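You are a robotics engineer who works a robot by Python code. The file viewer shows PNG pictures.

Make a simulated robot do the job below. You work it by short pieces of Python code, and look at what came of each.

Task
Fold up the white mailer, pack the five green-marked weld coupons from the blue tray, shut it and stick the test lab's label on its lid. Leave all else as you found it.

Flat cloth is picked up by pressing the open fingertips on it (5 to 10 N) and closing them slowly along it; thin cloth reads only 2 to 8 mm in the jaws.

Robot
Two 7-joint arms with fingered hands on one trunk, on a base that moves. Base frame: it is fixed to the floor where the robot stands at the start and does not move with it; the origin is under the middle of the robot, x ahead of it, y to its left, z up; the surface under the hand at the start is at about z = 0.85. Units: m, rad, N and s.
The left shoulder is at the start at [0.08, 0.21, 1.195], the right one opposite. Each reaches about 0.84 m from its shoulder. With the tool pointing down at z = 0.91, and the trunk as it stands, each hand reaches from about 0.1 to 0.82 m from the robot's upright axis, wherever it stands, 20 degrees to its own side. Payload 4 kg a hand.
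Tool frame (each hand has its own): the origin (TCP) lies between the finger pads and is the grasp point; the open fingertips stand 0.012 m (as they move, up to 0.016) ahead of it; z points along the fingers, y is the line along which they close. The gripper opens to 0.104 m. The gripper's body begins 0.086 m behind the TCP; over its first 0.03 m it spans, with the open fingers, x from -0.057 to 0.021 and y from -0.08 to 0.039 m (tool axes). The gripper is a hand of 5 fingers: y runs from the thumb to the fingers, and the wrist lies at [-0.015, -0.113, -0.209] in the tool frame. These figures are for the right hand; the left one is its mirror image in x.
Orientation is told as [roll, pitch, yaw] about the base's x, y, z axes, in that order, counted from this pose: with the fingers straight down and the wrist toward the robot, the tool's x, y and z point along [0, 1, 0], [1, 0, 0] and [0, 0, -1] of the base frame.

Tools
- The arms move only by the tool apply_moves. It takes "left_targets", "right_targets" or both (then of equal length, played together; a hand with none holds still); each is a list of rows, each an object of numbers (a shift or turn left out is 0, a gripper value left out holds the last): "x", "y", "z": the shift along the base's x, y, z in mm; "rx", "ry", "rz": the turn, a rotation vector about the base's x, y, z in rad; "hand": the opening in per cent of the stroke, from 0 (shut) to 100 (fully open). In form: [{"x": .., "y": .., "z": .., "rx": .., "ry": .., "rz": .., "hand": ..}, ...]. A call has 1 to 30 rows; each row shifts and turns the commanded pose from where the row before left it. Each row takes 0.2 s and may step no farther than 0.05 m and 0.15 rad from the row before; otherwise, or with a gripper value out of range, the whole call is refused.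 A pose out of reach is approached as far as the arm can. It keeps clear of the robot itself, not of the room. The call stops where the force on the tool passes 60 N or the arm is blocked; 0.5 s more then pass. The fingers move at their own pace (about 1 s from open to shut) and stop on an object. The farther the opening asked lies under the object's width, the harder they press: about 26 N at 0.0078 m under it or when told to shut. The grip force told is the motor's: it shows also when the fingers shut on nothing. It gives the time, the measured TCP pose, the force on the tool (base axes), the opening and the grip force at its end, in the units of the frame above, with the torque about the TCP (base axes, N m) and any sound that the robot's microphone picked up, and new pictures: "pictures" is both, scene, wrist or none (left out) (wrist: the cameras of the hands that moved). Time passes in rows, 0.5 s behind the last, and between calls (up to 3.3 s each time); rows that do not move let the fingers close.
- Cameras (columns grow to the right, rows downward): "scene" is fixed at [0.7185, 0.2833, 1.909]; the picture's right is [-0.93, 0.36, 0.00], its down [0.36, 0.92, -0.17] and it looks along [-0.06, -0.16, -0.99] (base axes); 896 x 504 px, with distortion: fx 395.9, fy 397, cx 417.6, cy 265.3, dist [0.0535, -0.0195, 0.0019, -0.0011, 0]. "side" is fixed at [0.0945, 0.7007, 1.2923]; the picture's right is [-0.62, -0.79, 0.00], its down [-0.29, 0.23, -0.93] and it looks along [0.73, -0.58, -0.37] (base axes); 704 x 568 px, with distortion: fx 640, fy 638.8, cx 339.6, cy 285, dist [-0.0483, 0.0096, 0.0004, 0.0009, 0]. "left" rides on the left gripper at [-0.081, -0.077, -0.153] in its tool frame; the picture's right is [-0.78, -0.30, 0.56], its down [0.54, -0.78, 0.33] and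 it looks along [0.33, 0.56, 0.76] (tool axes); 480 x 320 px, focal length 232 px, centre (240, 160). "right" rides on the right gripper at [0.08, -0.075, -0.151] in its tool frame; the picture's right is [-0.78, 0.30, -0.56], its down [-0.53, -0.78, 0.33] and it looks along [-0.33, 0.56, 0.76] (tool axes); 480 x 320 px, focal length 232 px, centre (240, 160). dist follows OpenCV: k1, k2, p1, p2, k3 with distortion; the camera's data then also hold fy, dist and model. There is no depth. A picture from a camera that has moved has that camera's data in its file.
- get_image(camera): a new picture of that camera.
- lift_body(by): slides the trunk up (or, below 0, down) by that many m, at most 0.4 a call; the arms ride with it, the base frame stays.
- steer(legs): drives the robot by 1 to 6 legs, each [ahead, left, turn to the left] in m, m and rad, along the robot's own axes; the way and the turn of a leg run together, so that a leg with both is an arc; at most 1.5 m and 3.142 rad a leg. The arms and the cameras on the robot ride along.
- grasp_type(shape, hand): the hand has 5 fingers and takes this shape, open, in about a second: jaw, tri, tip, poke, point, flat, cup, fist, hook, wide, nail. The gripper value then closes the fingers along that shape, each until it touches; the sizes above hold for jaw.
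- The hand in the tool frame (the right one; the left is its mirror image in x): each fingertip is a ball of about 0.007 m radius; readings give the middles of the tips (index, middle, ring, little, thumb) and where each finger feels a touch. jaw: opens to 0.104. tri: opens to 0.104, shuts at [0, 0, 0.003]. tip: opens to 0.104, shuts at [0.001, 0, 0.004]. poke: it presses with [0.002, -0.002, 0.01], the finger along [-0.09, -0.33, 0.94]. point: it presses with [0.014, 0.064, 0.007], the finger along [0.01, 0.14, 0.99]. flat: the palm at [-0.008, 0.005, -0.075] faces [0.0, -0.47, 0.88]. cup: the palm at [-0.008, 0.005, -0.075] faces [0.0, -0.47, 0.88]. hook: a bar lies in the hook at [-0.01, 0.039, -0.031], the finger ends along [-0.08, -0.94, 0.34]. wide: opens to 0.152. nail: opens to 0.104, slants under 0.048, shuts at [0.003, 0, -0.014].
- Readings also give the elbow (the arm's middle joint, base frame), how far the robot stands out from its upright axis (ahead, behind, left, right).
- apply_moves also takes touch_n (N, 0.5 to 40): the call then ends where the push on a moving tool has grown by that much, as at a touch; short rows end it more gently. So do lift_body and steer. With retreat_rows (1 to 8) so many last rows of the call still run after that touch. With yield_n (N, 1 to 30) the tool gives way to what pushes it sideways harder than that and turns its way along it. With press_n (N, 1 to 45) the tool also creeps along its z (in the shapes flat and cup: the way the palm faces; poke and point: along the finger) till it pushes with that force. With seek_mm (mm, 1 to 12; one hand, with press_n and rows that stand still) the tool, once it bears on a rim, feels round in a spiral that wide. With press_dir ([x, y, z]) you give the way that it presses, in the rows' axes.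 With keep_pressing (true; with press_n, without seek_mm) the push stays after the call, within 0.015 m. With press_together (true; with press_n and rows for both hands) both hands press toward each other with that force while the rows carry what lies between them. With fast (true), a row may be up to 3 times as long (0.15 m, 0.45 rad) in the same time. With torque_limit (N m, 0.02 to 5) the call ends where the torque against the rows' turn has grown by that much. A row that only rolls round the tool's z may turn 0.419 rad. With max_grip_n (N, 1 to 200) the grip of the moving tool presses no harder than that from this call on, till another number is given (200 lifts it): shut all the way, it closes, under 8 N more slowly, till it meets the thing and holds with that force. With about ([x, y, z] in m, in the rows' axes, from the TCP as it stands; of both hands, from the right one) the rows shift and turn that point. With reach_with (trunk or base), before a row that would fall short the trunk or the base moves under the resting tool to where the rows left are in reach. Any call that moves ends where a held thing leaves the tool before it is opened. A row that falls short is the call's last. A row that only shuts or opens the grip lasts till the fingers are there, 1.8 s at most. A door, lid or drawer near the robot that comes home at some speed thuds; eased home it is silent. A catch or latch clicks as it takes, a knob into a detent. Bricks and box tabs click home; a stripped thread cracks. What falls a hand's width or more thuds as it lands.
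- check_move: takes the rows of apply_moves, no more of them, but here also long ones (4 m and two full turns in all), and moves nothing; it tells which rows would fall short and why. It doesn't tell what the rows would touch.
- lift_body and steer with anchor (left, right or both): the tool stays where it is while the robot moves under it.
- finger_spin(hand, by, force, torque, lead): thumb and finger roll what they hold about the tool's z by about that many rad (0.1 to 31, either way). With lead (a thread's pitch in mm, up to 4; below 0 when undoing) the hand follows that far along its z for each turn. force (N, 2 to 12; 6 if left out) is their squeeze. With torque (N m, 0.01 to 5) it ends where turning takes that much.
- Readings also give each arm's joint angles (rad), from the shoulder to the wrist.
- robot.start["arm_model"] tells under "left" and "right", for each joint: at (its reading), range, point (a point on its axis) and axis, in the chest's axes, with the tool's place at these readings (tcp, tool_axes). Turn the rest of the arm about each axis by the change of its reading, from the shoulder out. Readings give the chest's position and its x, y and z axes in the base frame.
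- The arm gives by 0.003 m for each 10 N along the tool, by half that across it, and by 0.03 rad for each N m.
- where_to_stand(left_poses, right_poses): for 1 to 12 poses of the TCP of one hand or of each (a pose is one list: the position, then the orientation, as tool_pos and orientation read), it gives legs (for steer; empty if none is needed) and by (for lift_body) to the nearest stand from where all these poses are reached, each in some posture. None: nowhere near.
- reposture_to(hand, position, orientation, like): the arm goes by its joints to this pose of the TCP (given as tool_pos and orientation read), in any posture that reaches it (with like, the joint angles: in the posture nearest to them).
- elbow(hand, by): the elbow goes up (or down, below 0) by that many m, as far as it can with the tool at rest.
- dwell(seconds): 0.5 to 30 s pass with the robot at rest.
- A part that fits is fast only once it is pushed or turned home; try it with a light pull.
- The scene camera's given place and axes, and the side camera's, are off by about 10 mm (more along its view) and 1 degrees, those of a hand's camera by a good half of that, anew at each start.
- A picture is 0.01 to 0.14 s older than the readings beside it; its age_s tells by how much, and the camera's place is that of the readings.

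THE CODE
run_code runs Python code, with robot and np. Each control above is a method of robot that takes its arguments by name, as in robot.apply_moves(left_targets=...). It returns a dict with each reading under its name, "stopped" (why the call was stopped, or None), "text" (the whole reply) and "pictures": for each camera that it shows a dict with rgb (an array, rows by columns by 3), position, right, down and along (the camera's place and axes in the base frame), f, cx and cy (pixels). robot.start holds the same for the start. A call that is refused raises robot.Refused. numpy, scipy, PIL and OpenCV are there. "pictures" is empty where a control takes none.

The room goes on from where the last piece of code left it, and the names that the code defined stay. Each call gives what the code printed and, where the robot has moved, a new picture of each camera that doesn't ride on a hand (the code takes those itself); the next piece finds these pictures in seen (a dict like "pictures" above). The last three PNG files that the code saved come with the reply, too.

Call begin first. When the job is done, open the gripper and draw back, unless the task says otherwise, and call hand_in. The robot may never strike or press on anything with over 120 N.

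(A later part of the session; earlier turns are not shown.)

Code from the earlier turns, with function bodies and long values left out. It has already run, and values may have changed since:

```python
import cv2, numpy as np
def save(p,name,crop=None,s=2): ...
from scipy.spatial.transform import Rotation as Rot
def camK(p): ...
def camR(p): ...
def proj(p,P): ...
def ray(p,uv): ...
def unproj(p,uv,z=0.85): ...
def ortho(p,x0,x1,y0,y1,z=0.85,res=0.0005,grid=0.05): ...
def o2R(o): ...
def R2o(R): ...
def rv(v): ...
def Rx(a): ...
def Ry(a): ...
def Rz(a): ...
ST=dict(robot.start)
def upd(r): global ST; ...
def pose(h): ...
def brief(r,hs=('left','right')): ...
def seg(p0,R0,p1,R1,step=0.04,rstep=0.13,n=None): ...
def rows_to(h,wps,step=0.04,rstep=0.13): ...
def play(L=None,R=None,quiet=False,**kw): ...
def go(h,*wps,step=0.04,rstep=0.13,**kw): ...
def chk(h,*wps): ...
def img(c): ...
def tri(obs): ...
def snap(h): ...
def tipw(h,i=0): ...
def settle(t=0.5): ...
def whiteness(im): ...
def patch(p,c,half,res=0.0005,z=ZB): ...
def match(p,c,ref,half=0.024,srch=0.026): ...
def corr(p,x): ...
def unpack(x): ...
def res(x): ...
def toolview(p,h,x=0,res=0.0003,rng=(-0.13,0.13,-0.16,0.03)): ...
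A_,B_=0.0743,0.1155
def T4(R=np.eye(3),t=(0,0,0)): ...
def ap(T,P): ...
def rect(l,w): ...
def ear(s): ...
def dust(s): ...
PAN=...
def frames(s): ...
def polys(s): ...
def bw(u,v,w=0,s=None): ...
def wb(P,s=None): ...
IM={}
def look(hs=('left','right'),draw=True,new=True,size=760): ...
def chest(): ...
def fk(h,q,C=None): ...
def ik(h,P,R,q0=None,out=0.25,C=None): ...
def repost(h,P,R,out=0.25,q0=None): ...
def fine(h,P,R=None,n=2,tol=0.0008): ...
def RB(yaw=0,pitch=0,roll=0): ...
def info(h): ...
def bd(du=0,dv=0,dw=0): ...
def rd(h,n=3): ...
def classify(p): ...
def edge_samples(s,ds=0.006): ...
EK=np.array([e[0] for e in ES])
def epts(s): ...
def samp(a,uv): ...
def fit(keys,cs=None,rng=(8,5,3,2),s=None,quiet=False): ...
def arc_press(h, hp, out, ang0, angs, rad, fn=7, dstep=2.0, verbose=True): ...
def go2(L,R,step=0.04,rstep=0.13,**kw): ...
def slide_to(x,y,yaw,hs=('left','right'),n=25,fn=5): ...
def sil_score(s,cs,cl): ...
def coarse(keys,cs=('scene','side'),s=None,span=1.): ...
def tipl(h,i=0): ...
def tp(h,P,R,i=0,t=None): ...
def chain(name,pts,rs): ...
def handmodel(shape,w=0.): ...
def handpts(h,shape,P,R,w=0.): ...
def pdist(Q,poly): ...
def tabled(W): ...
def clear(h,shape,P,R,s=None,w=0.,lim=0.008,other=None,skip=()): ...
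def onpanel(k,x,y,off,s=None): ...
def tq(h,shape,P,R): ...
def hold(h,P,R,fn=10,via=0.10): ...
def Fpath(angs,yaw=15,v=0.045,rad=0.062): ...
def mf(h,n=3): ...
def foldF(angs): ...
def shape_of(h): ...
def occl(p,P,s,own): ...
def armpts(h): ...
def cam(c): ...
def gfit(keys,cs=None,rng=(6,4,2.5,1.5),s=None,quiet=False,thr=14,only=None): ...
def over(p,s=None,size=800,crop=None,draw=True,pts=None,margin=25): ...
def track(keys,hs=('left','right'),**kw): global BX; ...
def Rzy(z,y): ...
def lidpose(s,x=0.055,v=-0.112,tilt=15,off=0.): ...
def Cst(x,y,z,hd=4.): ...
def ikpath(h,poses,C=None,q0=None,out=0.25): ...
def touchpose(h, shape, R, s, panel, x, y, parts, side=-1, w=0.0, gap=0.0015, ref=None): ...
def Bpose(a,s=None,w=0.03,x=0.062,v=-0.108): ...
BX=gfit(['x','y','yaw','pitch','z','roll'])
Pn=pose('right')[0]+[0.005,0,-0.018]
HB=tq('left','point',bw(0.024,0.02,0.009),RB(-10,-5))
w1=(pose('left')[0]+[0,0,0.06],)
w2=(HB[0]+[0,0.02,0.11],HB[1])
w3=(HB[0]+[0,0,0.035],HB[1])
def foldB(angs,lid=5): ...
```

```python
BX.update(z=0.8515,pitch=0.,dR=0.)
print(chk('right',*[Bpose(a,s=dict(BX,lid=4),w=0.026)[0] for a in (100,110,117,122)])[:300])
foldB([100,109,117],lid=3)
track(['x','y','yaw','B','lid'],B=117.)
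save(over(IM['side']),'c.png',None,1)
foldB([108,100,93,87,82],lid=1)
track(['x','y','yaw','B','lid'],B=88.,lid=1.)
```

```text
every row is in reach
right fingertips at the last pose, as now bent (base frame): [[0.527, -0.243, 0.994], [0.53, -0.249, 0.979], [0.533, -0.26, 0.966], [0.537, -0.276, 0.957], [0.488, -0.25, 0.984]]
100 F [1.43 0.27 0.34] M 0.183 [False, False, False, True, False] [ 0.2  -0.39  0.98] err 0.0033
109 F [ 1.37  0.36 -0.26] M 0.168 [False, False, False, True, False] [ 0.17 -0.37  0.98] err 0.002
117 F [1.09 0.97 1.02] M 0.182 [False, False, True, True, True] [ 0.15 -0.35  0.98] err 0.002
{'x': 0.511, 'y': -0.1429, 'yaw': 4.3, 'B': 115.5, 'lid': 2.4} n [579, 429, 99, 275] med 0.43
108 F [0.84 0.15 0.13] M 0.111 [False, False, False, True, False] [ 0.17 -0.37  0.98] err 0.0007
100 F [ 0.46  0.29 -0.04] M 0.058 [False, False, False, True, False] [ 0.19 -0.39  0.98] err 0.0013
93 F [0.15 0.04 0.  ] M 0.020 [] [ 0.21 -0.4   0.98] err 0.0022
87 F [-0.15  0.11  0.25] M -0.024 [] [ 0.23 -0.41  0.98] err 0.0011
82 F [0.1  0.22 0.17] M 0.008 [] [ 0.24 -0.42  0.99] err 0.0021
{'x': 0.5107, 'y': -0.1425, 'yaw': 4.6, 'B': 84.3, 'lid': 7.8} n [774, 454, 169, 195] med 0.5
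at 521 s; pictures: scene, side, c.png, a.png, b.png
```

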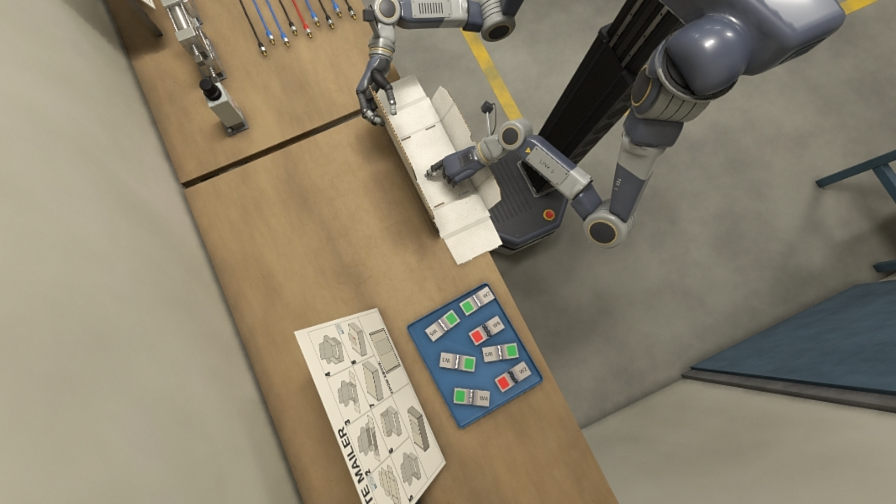

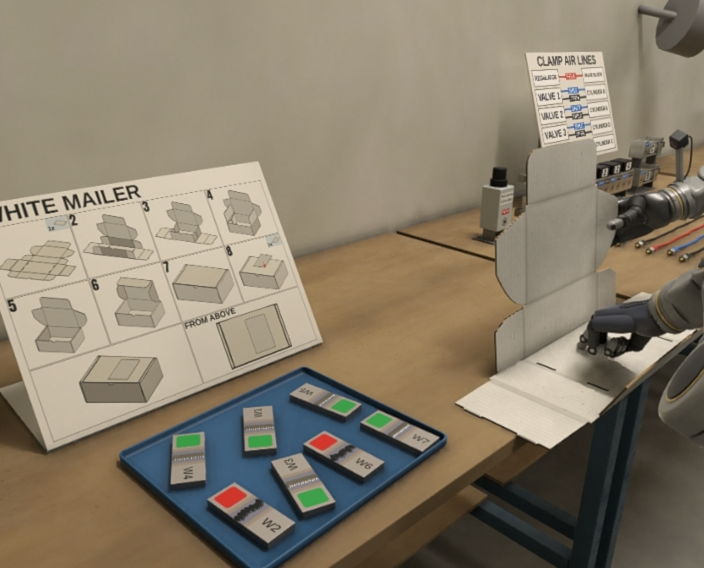

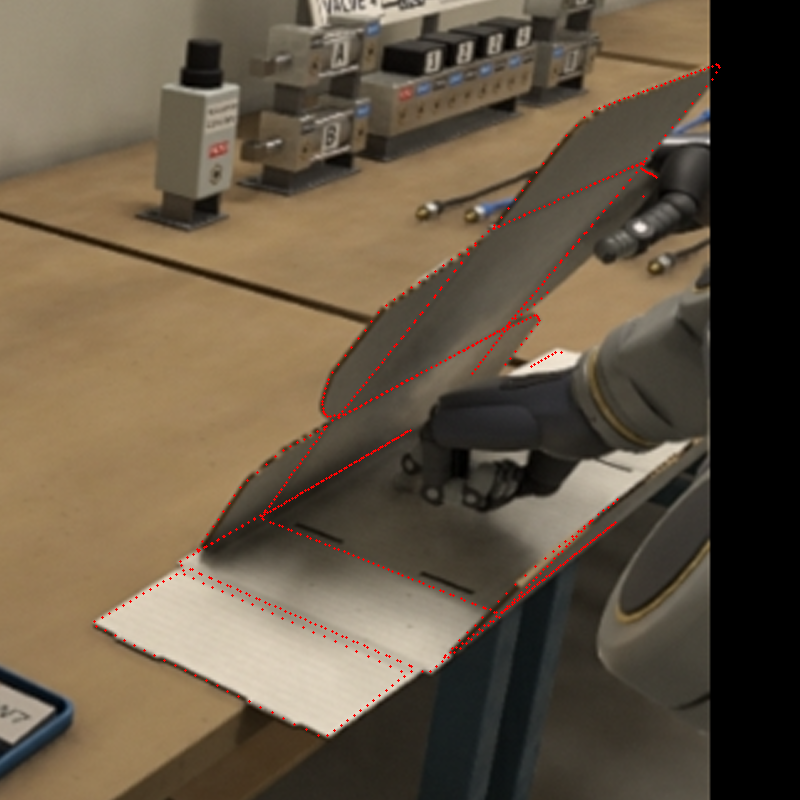

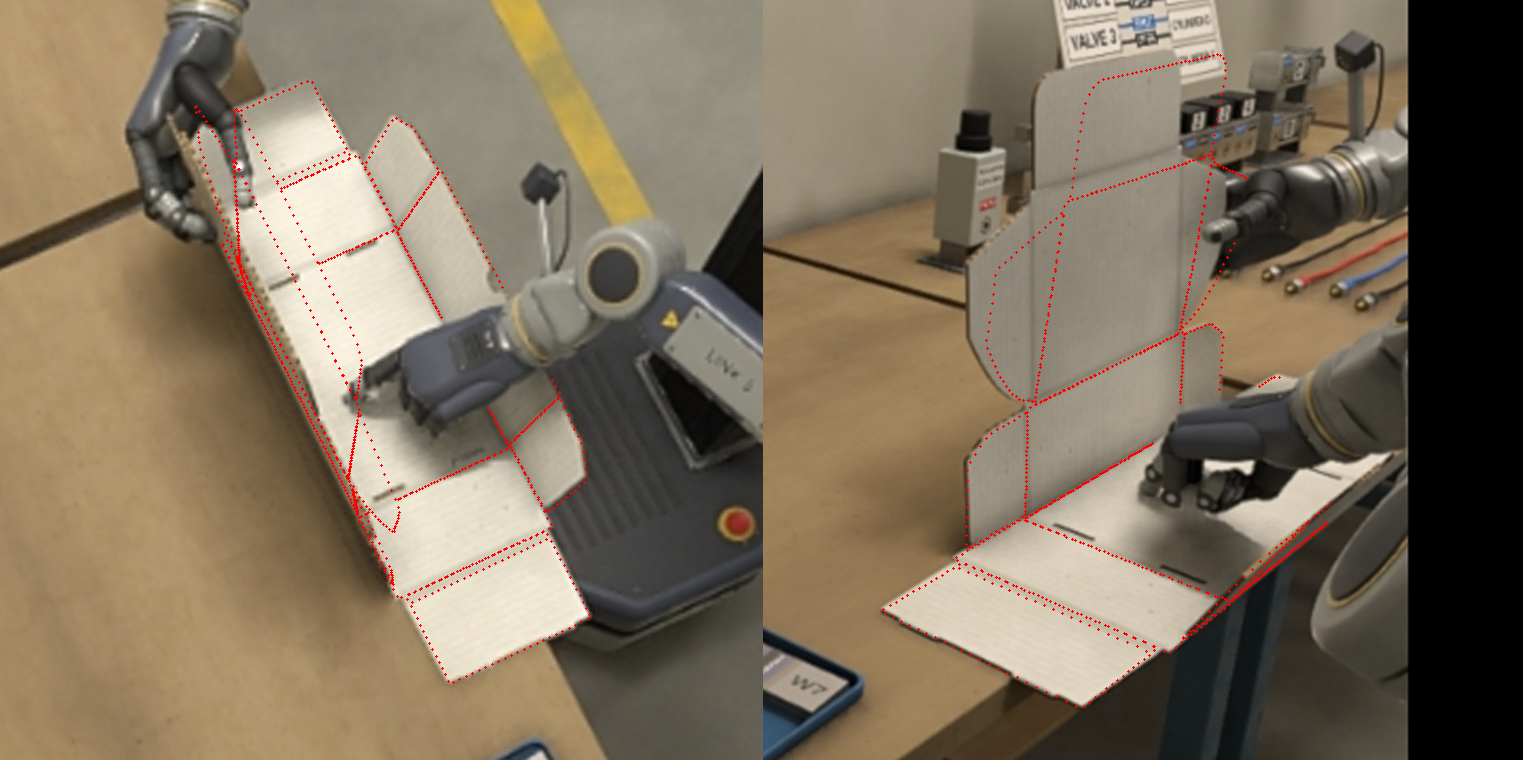

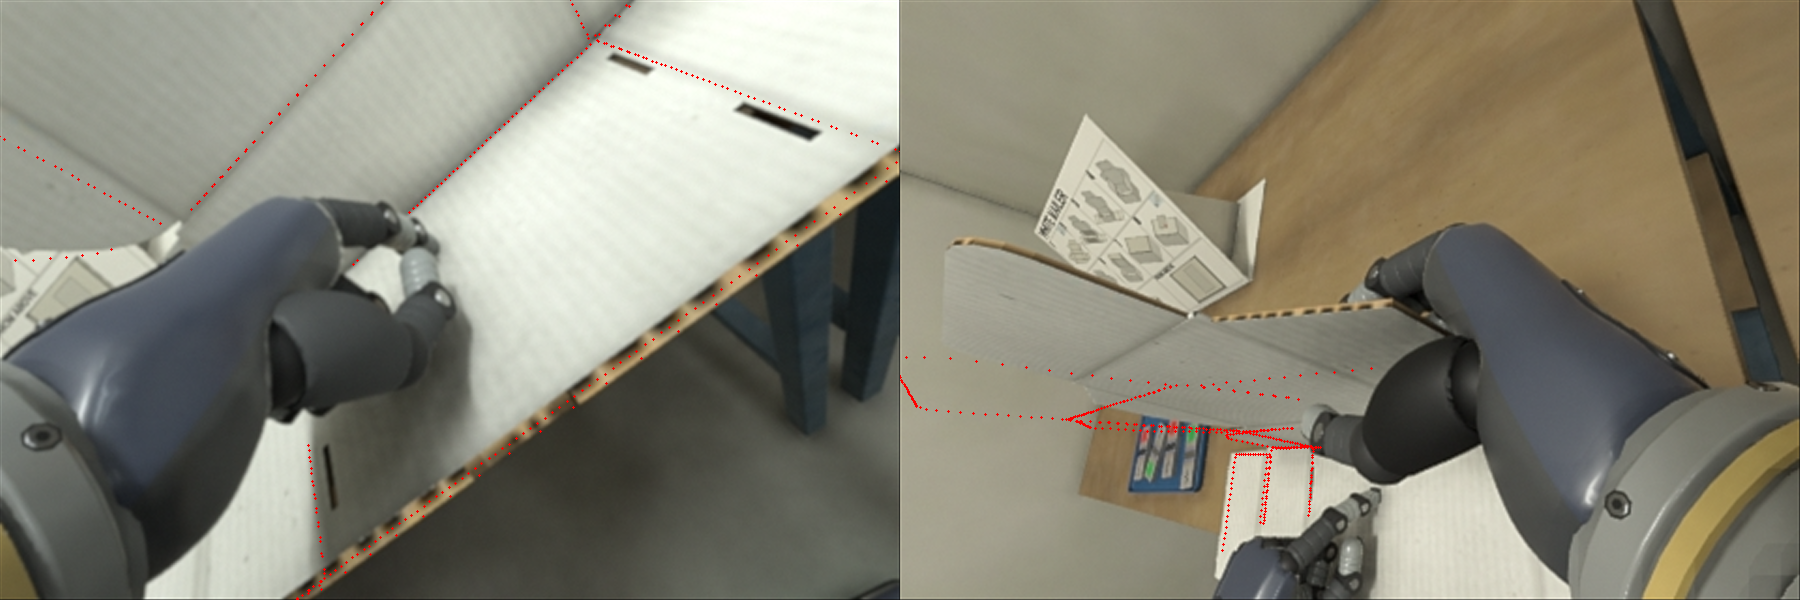

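```python
def desc(k):
    out=[k]
    for n,(par,_,_,_) in PAN.items():
        if par in out: out.append(n)
    return out
def escore(s,only,G,cs):
    P,D=epts(s); m=np.isin(EK,only); P,D,K=P[m],D[m],EK[m]; tot=0;cnt=0
    for c in cs:
        p=IM[c]; Hh,W=p['rgb'].shape[:2]; uv=proj(p,P); t=proj(p,P+D*0.002)-uv; t/=np.linalg.norm(t,axis=1,keepdims=True)+1e-9; n=np.c_[-t[:,1],t[:,0]]
        ok=occl(p,P,s,K)&(uv[:,0]>3)&(uv[:,1]>3)&(uv[:,0]<W-3)&(uv[:,1]<Hh-3)
        if not ok.any(): continue
        k=3 if W==480 else 1.5
        d=np.abs(samp(G[c],(uv+n*k)[None])-samp(G[c],(uv-n*k)[None]))[0].max(1); a=np.abs(samp(G[c],(uv+t*k)[None])-samp(G[c],(uv-t*k)[None]))[0].max(1)
        tot+=(np.clip(d-a,0,30)[ok]).sum(); cnt+=ok.sum()
    return tot/(cnt+20)
def scan(key,vals,s=None,only=None,cs=None):
    s=dict(s or BX); cs=cs or list(IM); G={c:cv2.GaussianBlur(IM[c]['rgb'],(0,0),0.8).astype(np.float32) for c in cs}
    only=only or (desc(key) if key in PAN else list(PAN)); sc=[escore(dict(s,**{key:v}),only,G,cs) for v in vals]
    s[key]=float(vals[int(np.argmax(sc))]); return s
def track(keys,hs=('left','right'),sc={},**kw):
    global BX
    IM.clear()
    for c in ('scene','side')+tuple(hs): IM[c]=cam(c)
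    BX.update(kw)
    for k,(a,b) in sc.items(): BX=scan(k,np.arange(a,b+0.01,1.5 if k in('B','lid') else 2.5))
    BX=gfit(keys,rng=(4,2.5,1.5) if sc else (6,4,2.5,1.5)); look(hs,new=False)
track(['x','y','yaw','B','lid'],lid=0.5,sc={'B':(70,95)})
foldB([95,108,118,125],lid=3)
track(['x','y','yaw','B','lid'],lid=2.5,sc={'B':(115,130)})
foldB([112,100,93,86],lid=1); settle(2)
track(['x','y','yaw','B','lid'],lid=0.5,sc={'B':(75,100)})
```

```text
{'x': 0.5107, 'y': -0.1427, 'yaw': 4.6, 'B': 84.4, 'lid': -2.4} n [946, 524, 169, 215] med 0.47
95 F [ 0.41  0.58 -0.12] M 0.053 [] [ 0.21 -0.4   0.98] err 0.0021
108 F [ 0.89 -0.28  0.03] M 0.113 [False, False, False, True, False] [ 0.17 -0.37  0.98] err 0.0016
118 F [1.3  0.24 0.27] M 0.171 [False, False, False, True, False] [ 0.14 -0.35  0.98] err 0.002
125 F [0.99 0.19 0.81] M 0.167 [False, False, True, True, False] [ 0.13 -0.32  0.99] err 0.0013
{'x': 0.5118, 'y': -0.1432, 'yaw': 4.5, 'B': 124.1, 'lid': 2.0} n [613, 463, 73, 284] med 0.45
112 F [ 0.53 -0.09 -0.04] M 0.064 [False, False, False, True, False] [ 0.16 -0.36  0.98] err 0.0015
100 F [0.17 0.09 0.12] M 0.023 [] [ 0.2  -0.39  0.98] err 0.0018
93 F [ 0.09  0.23 -0.17] M 0.012 [] [ 0.21 -0.4   0.98] err 0.0023
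86 F [ 0.3  -0.01 -0.3 ] M 0.044 [] [ 0.23 -0.42  0.99] err 0.0028
{'x': 0.5113, 'y': -0.1428, 'yaw': 4.6, 'B': 89.6, 'lid': -1.0} n [722, 539, 160, 272] med 0.45
at 542 s; pictures: scene, side, a.png, b.png
```

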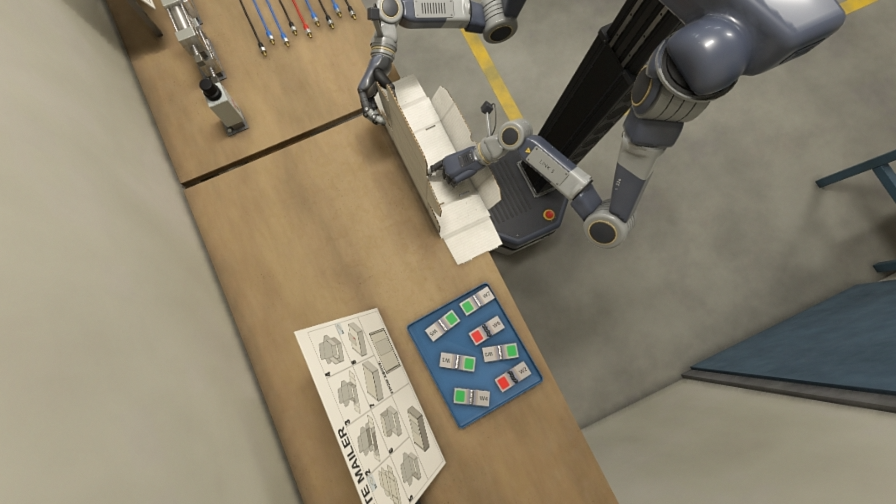

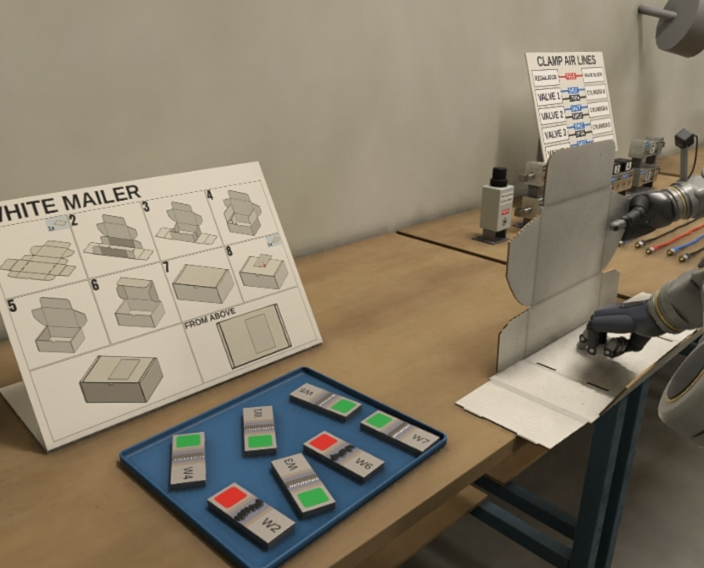

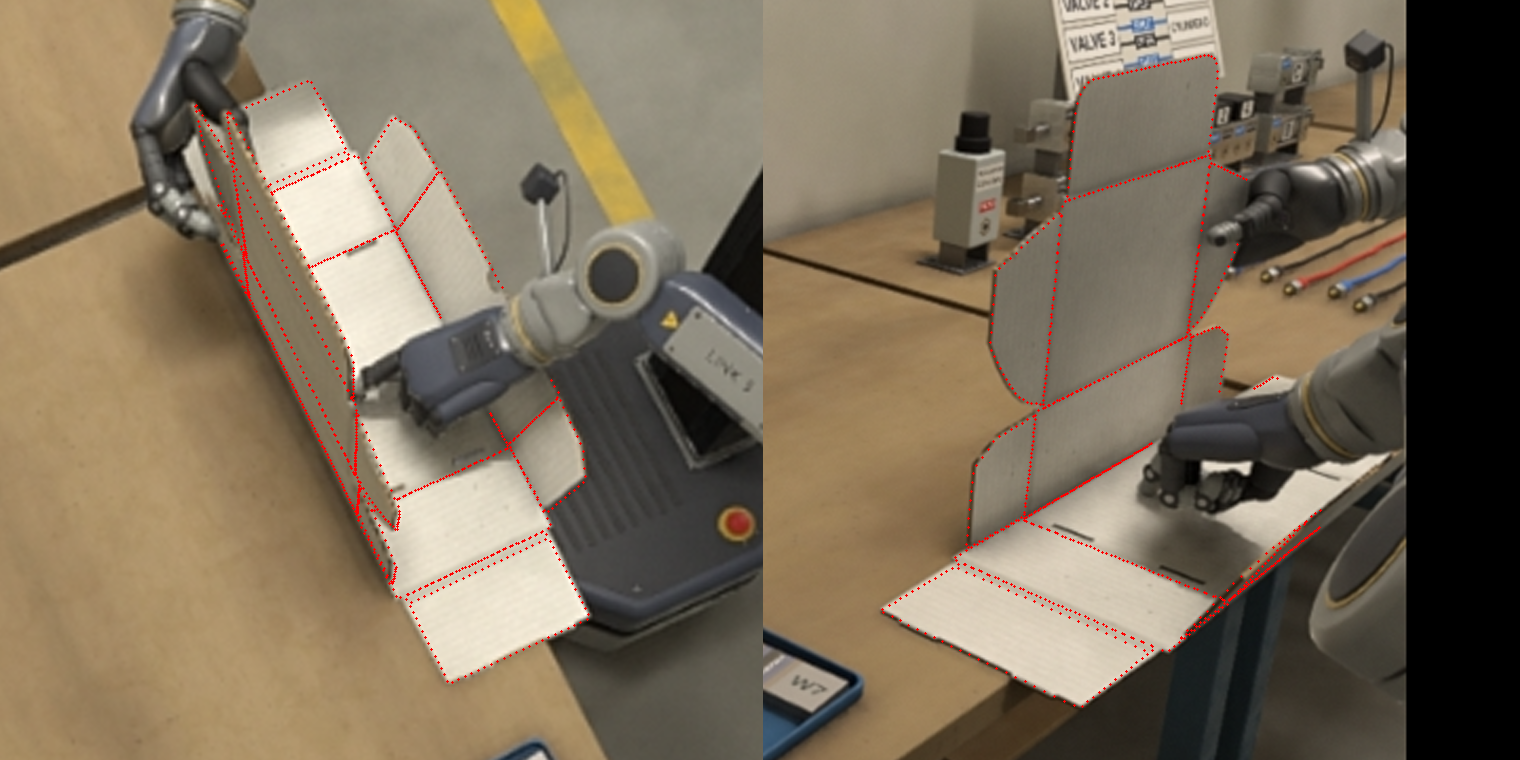

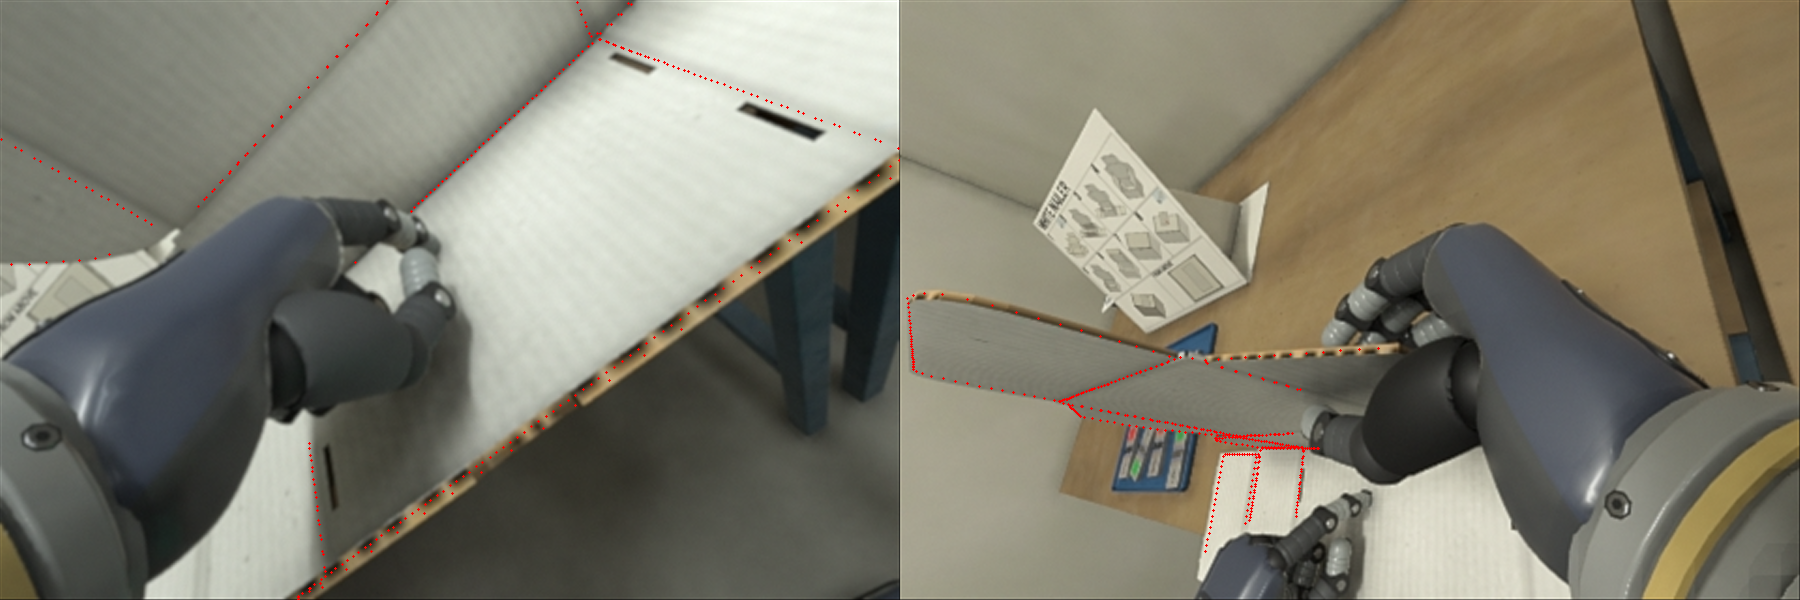

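```python
play(R=[{'hand':45}]*2,quiet=True)
p,R=pose('right'); go('right',(p+bw(0,-0.13,0.01)-bw(0,0,0),),step=0.015,quiet=True)
play(L=[bd(0,0,2)]*6,quiet=True); settle(); info('left')
T_=tq('left','point',bw(0.06,0.0,0.016),RB(-10,-5)); print(clear('left','point',*T_,lim=0.015))
go('left',T_,step=0.008,quiet=True); settle(); info('left')
play(L=[bd(2,0,0)]*15,quiet=True); f,t=mf('left'); print(f,t)
play(L=[bd(-4,0,0)]*5,quiet=True); settle()
track(['x','y','yaw','B','lid','F'],x=BX['x']+0.023,y=BX['y']+0.002)
```

```text
left tcp(box) [-0.0285  0.0413  0.0021] tips [[0.0278, 0.019, 0.0083], [-0.0392, 0.0541, 0.058], [-0.0041, 0.0188, 0.0335]] F [1.0, -0.8, 8.3]
base:idxT+6 B:idxT+6,idx+12 table:idxT+9
left tcp(box) [-0.0015  0.0257  0.0069] tips [[0.0587, 0.0007, 0.0108], [-0.0099, 0.0374, 0.0634], [0.0239, 0.0024, 0.0369]] F [0.4, -0.4, -0.1]
[-0.50595165  0.07080201  0.        ] None
{'x': 0.5356, 'y': -0.1409, 'yaw': 3.7, 'B': 89.4, 'lid': -1.4, 'F': 63.9} n [788, 484, 80, 348] med 0.44
at 556 s; pictures: scene, side, a.png, b.png
```

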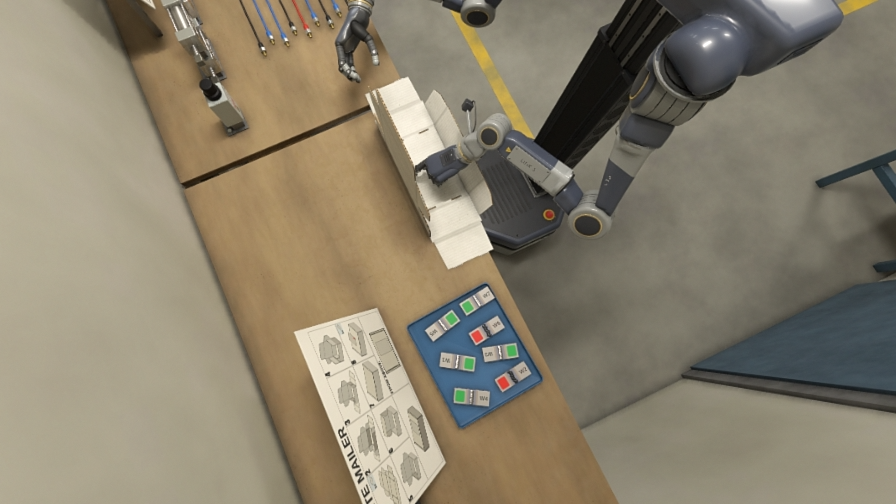

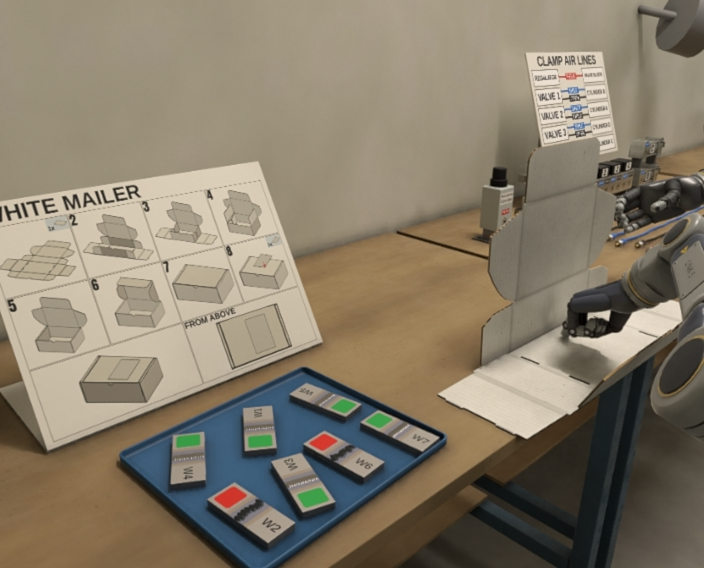

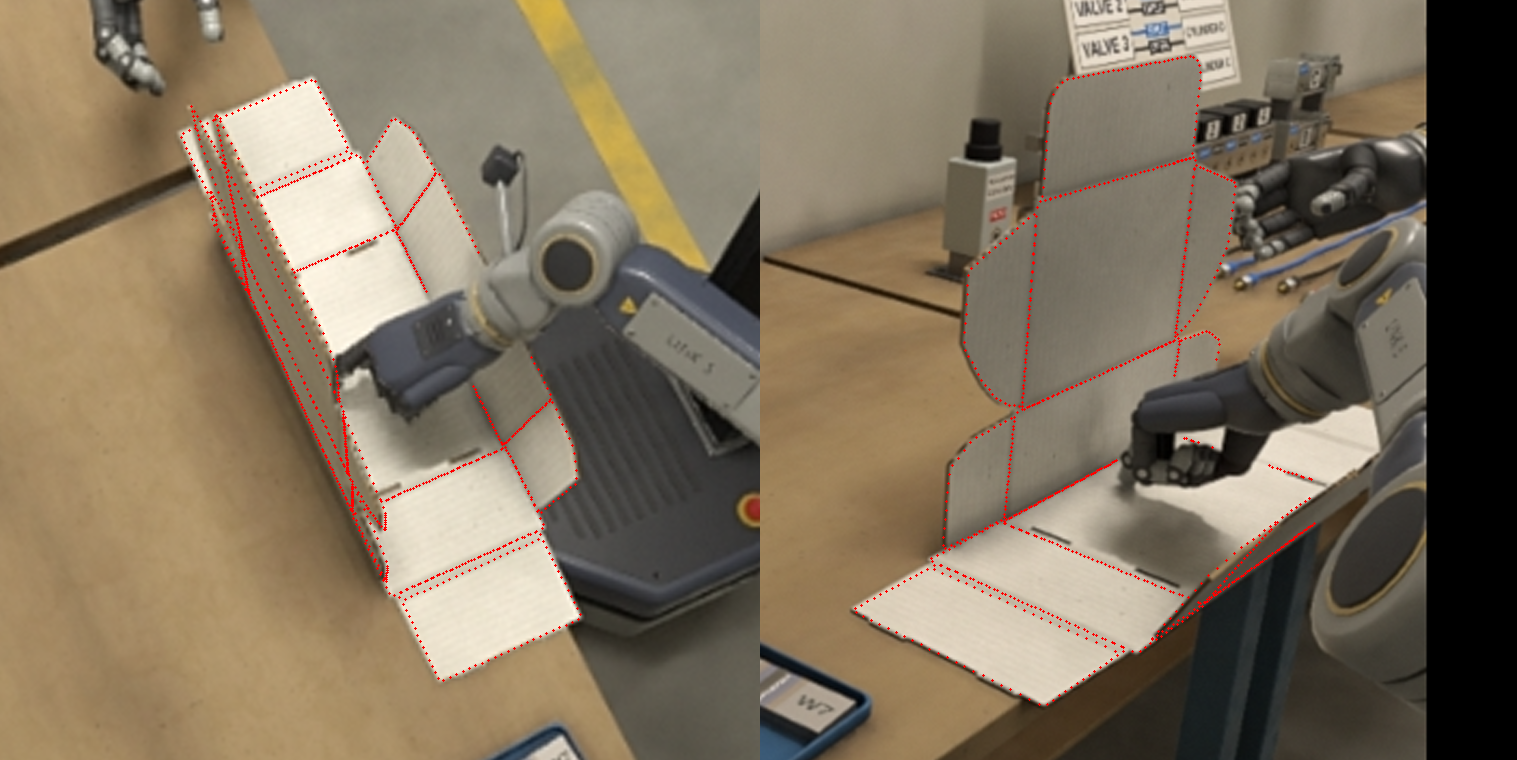

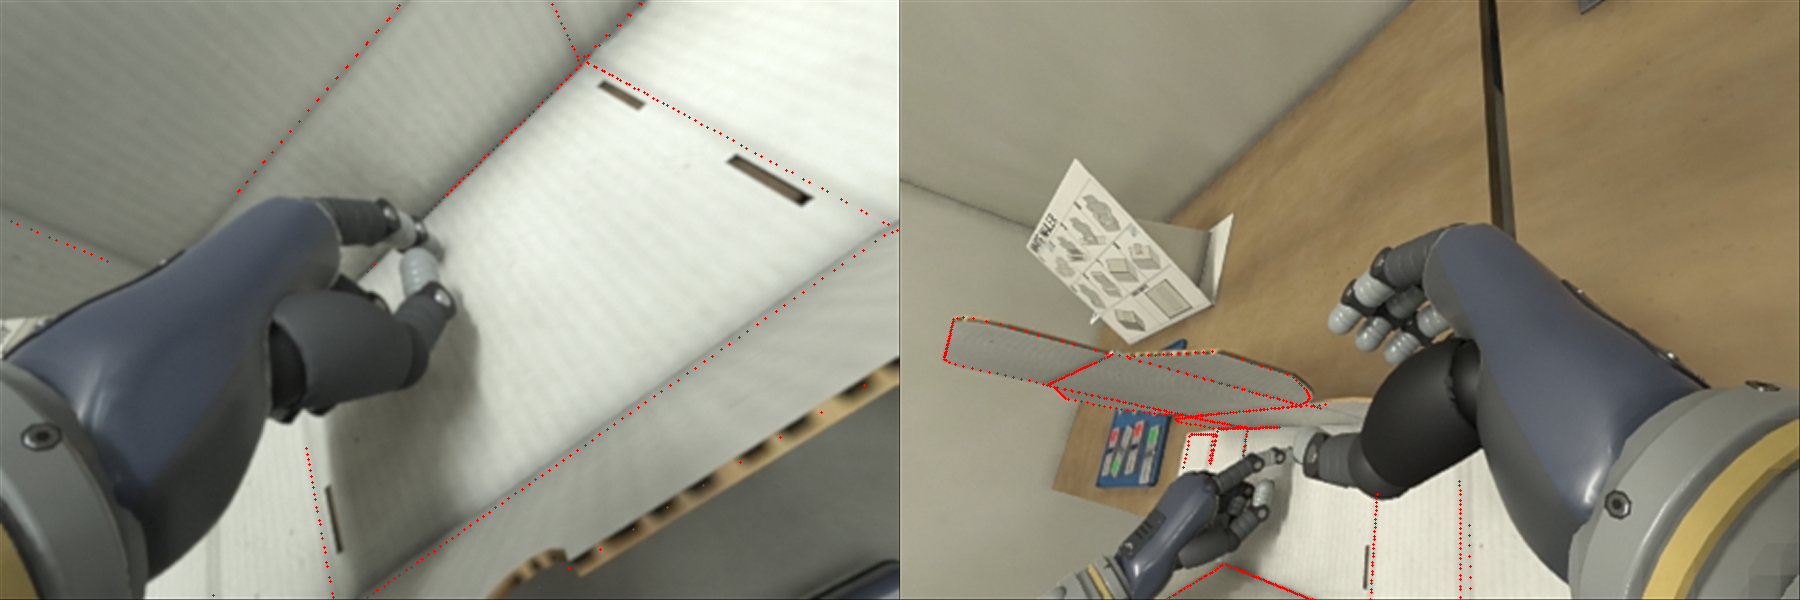

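```python
play(L=[bd(-8,0,25)]*5,quiet=True)
go('left',(bw(-0.12,0.16,0.17),RB(-50,-10)),quiet=True)
go('right',(bw(-0.02,-0.30,0.2),),(bw(-0.10,-0.28,0.18),RB(40,-20)),quiet=True)
r=upd(robot.steer(legs=[[-0.07,0.0,0.0]])); print(r['robot x, y, heading'],r['left_joint angles'],r['right_joint angles'])
upd(robot.grasp_type(shape='jaw',hand='left')); play(L=[{'hand':50}]*2,quiet=True); play(L=[{'hand':0}]*2,quiet=True)
upd(robot.grasp_type(shape='point',hand='right')); settle(); print(ST['left_fingertips'])
def mind(h,shape,P,R,s,w=0.,allow={},other=None):
    n,W,r=handpts(h,shape,P,R,w); Fm=frames(s); best=(1,None)
    ds={k:pdist(ap(np.linalg.inv(Fm[k]),W),PAN[k][3])-r-0.0015 for k in PAN}; ds['table']=tabled(W)-r
    if other:
        n2,W2,r2=handpts(*other); ds['other']=(np.linalg.norm(W[::2,None]-W2[None,::2],axis=2)-r2[::2]).min(1).repeat(2)[:len(W)]-r-0.015
    for k,d in ds.items():
        al=allow.get(k,())
        if al=='all': continue
        d=np.where(np.isin(n,al),1,d); i=d.argmin()
        if d[i]<best[0]: best=(d[i],k+':'+n[i])
    return best
TIPS=['idxT','midT','ringT','litT','thumbT']
FLOOR={'base':TIPS+['idx','mid','ring','thumb'],'table':TIPS+['idx','mid','ring','thumb']}
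res_=[]
for yaw in (-60,-70,-80,-90):
  for pt in (0,-10,-20):
    for u0 in (-0.01,-0.005,0,0.005,0.01):
        P=(bw(u0,0.04,0.013),RB(yaw,pt)); res_.append((mind('left','jaw',*P,dict(BX,F=123),allow=FLOOR),yaw,pt,u0))
for x in sorted(res_,key=lambda t:-t[0][0])[:6]: print(x)
```

```text
[0.0276, -0.1764, 0.072] [1.721, 1.281, -1.892, 2.365, 1.34, -0.759, -0.271] [1.257, 0.136, -0.297, 2.142, 1.187, -1.965, -0.97]
[[-0.0064, 0.0014, 0.0043], [0.0118, 0.004, 0.0027], [0.0266, 0.0028, 0.0003], [0.0435, 0.0054, -0.012], [0.0023, 0.001, -0.0002]]
((np.float64(0.014206378997906178), 'lid:palm'), -90, -20, 0.005)
((np.float64(0.012209350721397403), 'F:idx'), -90, 0, 0)
((np.float64(0.011490968620559766), 'F:thumb'), -90, -10, 0)
((np.float64(0.01138033282962921), 'F:thumb'), -80, -20, 0.01)
((np.float64(0.011344143871531221), 'lid:palm'), -80, 0, 0.005)
((np.float64(0.010190977189461508), 'dL:wrist'), -90, 0, 0.005)
at 572 s; pictures: scene, side
```

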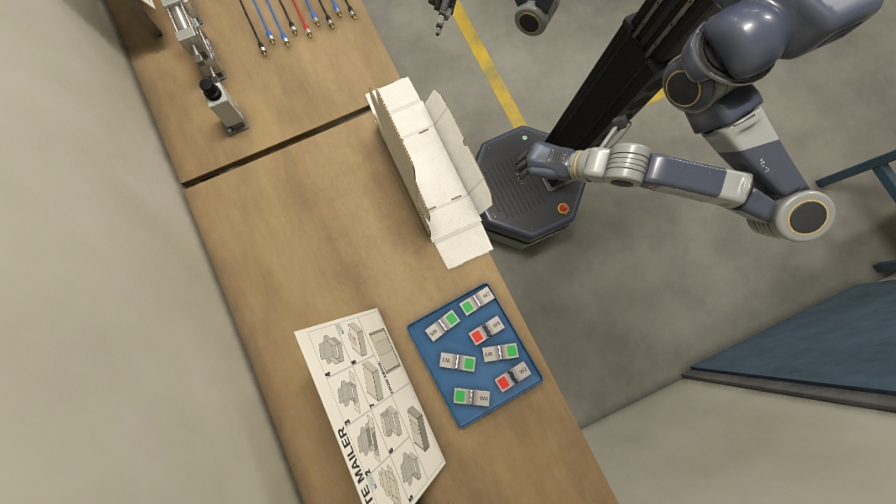

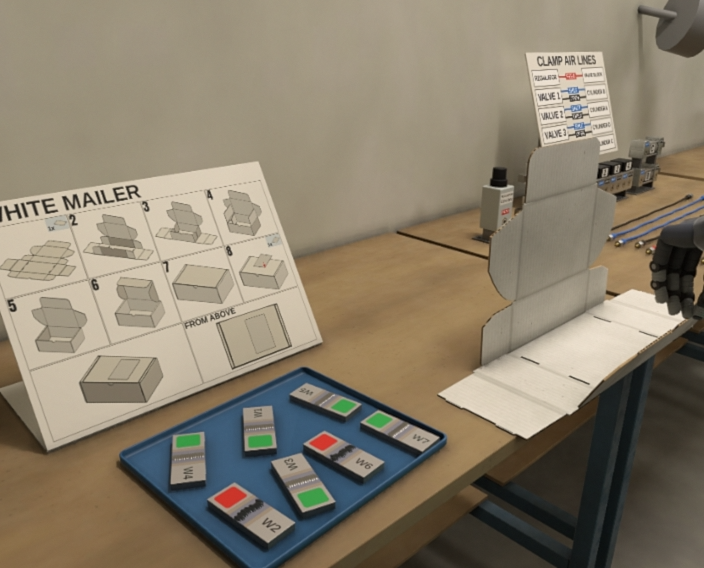

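```python
from scipy.spatial.transform import Slerp
def cur(h):
    sh=shape_of(h); return (h,sh,*pose(h),ST[h+'_width'] if sh in('jaw','tip','nail') else 0.)
def envd(W):
    def boxd(lo,hi): return np.linalg.norm(np.maximum(0,np.maximum(np.array(lo)-W,W-np.array(hi))),axis=1)
    d=boxd([0.46,0.21,0.8],[0.75,0.54,0.868])
    xb=0.795-0.06*(W[:,1]-0.17)+(W[:,2]-0.85)*0.45
    db=np.linalg.norm(np.maximum(0,np.c_[(xb-W[:,0])*0.9,0.165-W[:,1],W[:,1]-0.62,W[:,2]-1.12]),axis=1)
    return np.minimum.reduce([d,db,boxd([0.96,-1.5,0.8],[1.2,-0.42,1.02]),boxd([0.55,-1.2,0.8],[0.88,-0.63,0.865])])
def pathclear(h,wps,s=None,allow={},n=8):
    s=s or BX; _,sh,p,R,w=cur(h); o=cur('left' if h=='right' else 'right'); worst=(1,None)
    for j,wp in enumerate(wps):
        p1=np.array(wp[0],float) if wp[0] is not None else p; R1=wp[1] if len(wp)>1 and wp[1] is not None else R
        sl=Slerp([0,1],Rot.from_matrix([R,R1]))
        for t in np.linspace(0,1,n+1)[1:]:
            P,Q=p+(p1-p)*t,sl(t).as_matrix(); d=mind(h,sh,P,Q,s,w,allow,o)
            nn,W,r=handpts(h,sh,P,Q,w); e=envd(W)-r
            if e.min()<d[0]: d=(e.min(),'env:'+nn[e.argmin()])
            if d[0]<worst[0]: worst=(round(float(d[0]),4),d[1],j,round(float(t),2))
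        p,R=p1,R1
    return worst
class Halt(Exception): pass
def sgo(h,*wps,m=0.006,allow={},s=None,**kw):
    wc=pathclear(h,wps,s,allow); t=chk(h,*wps)
    if wc[0]<m or not t.startswith('every'): print('NOT MOVED',wc,t[:330]); raise Halt()
    kw.setdefault('quiet',True); r=go(h,*wps,**kw); print(h,'ok',wc,'elbow',np.round(ST[h+'_elbow'],2),ST[h+'_joint angles'])
    if r['stopped']: raise Halt()
    return r
def hold(h,P,R,fn=15,pre=(),m=0.005):
    P=np.array(P,float); sgo(h,*pre,(P+[0,0,0.012],R),allow=FLOOR,m=m); fine(h,P+[0,0,0.012],R,n=1,tol=0.0015)
    r=upd(robot.apply_moves(**{h+'_targets':[{'z':-1.5}]*16},touch_n=3))
    r=play(**{h[0].upper():[{'z':0.}]*8},press_n=fn,press_dir=[0,0,-1],keep_pressing=True,quiet=True); info(h)
HL=(bw(0.002,0.04,0.013),RB(-85,-12))
hold('left',*HL,fn=18,pre=[(bw(-0.04,0.08,0.16),HL[1]),(HL[0]+[0,0,0.11],HL[1])])
def Fp2(a):
    s=dict(BX,F=a); return tq('right','point',onpanel('F',0.062,0.055,-0.0085,s),RB(25,-20))
for a in (63,75,90,105,123): print(a,clear('right','point',*Fp2(a),s=dict(BX,F=a),other=cur('left'),lim=0.015))
st=(Fp2(63)[0]+bw(-0.025,0,0)-bw(0,0,0),Fp2(63)[1])
sgo('right',(st[0]+[0,0,0.08],st[1]),st)
print(chk('right',*[Fp2(a) for a in (63,75,90,105,123)])[:200])
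```

```text
left ok (0.0176, 'lid:palm', 2, 1.0) elbow [0.27 0.21 1.11] [0.609, 0.984, -1.541, 1.126, 1.855, -0.942, -1.29]
left tcp(box) [0.0008 0.039  0.0127] tips [[-0.0053, 0.0361, 0.0088], [0.013, 0.0357, 0.0109], [0.0032, 0.0383, 0.0131]] F [-2.1, 1.0, 19.7]
63 F:idxT+1,idx+1
75 F:idxT+1,idx+5
90 F:idxT+1,idx+9
105 F:idxT+0,idx+12
123 F:idxT+1,idx+15
right ok (0.0166, 'F:idxT', 1, 0.75) elbow [ 0.03 -0.13  1.14] [1.306, -1.026, -0.45, 2.121, 0.675, -1.157, -1.791]
every row is in reach
right fingertips at the last pose, as now bent (base frame): [[0.489, -0.197, 0.907], [0.426, -0.259, 0.937], [0.429, -0.274, 0.941], [0.434, -0.286, 0.944], [0.453, -0.213, 0.92
at 585 s; pictures: scene, side
```

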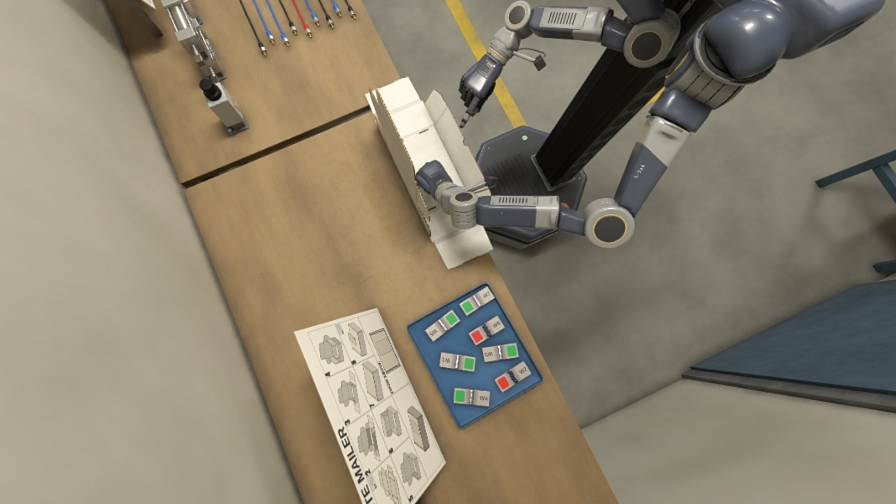

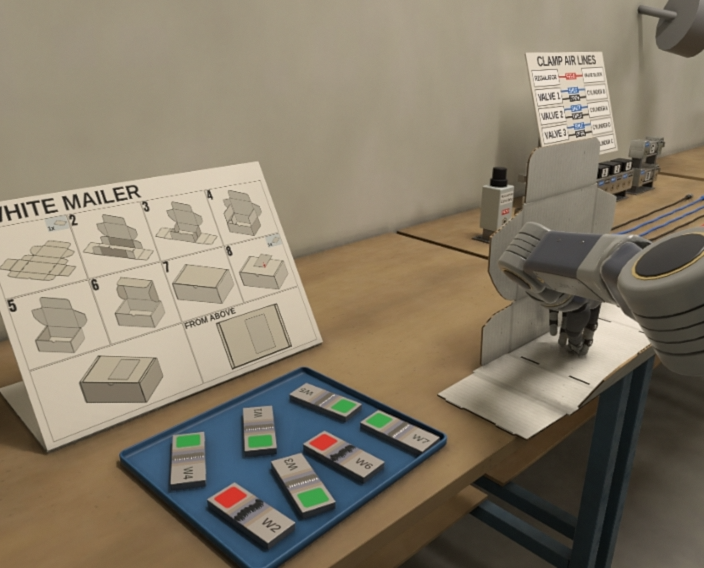

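```python
fine('right',*st,n=1)
def foldF2(angs):
    for a in angs:
        r=go('right',Fp2(a),step=0.005,quiet=True); f,t=mf('right'); q=wb(tipw('right',0))-[-A_,0,0.0015]
        th=np.degrees(np.arctan2(q[2],-q[0])); rr=np.hypot(q[0],q[2])
        print(a,'ang %.0f'%(th+np.degrees(np.arcsin(0.0085/rr))),'F',np.round(f,2),'M %.3f'%(-(q[2]*f[0]-q[0]*f[2])),t is not None)
foldF2([63,80,95,108,121])
track(['x','y','yaw','F'],sc={'F':(105,135)})
foldF2([105,92,78]); settle(2)
track(['x','y','yaw','F'],sc={'F':(75,100)})
```

```text
63 ang 62 F [-0.88  0.18 -0.32] M 0.055 True
80 ang 79 F [-1.7  -0.37 -0.97] M 0.119 True
95 ang 96 F [-2.8  -0.33 -0.68] M 0.176 True
108 ang 107 F [-2.76  0.65  0.12] M 0.181 True
121 ang 121 F [-2.93 -0.61  1.67] M 0.209 True
{'x': 0.5354, 'y': -0.1413, 'yaw': 3.6, 'F': 122.5} n [596, 375, 269, 225] med 0.29
105 ang 105 F [-1.36  0.13  0.8 ] M 0.088 True
92 ang 91 F [-0.76 -0.15  0.29] M 0.045 True
78 ang 77 F [ 0.01  0.16 -0.05] M 0.001 False
{'x': 0.5362, 'y': -0.1413, 'yaw': 3.8, 'F': 85.5} n [620, 362, 261, 203] med 0.46
at 605 s; pictures: scene, side, a.png, b.png
```

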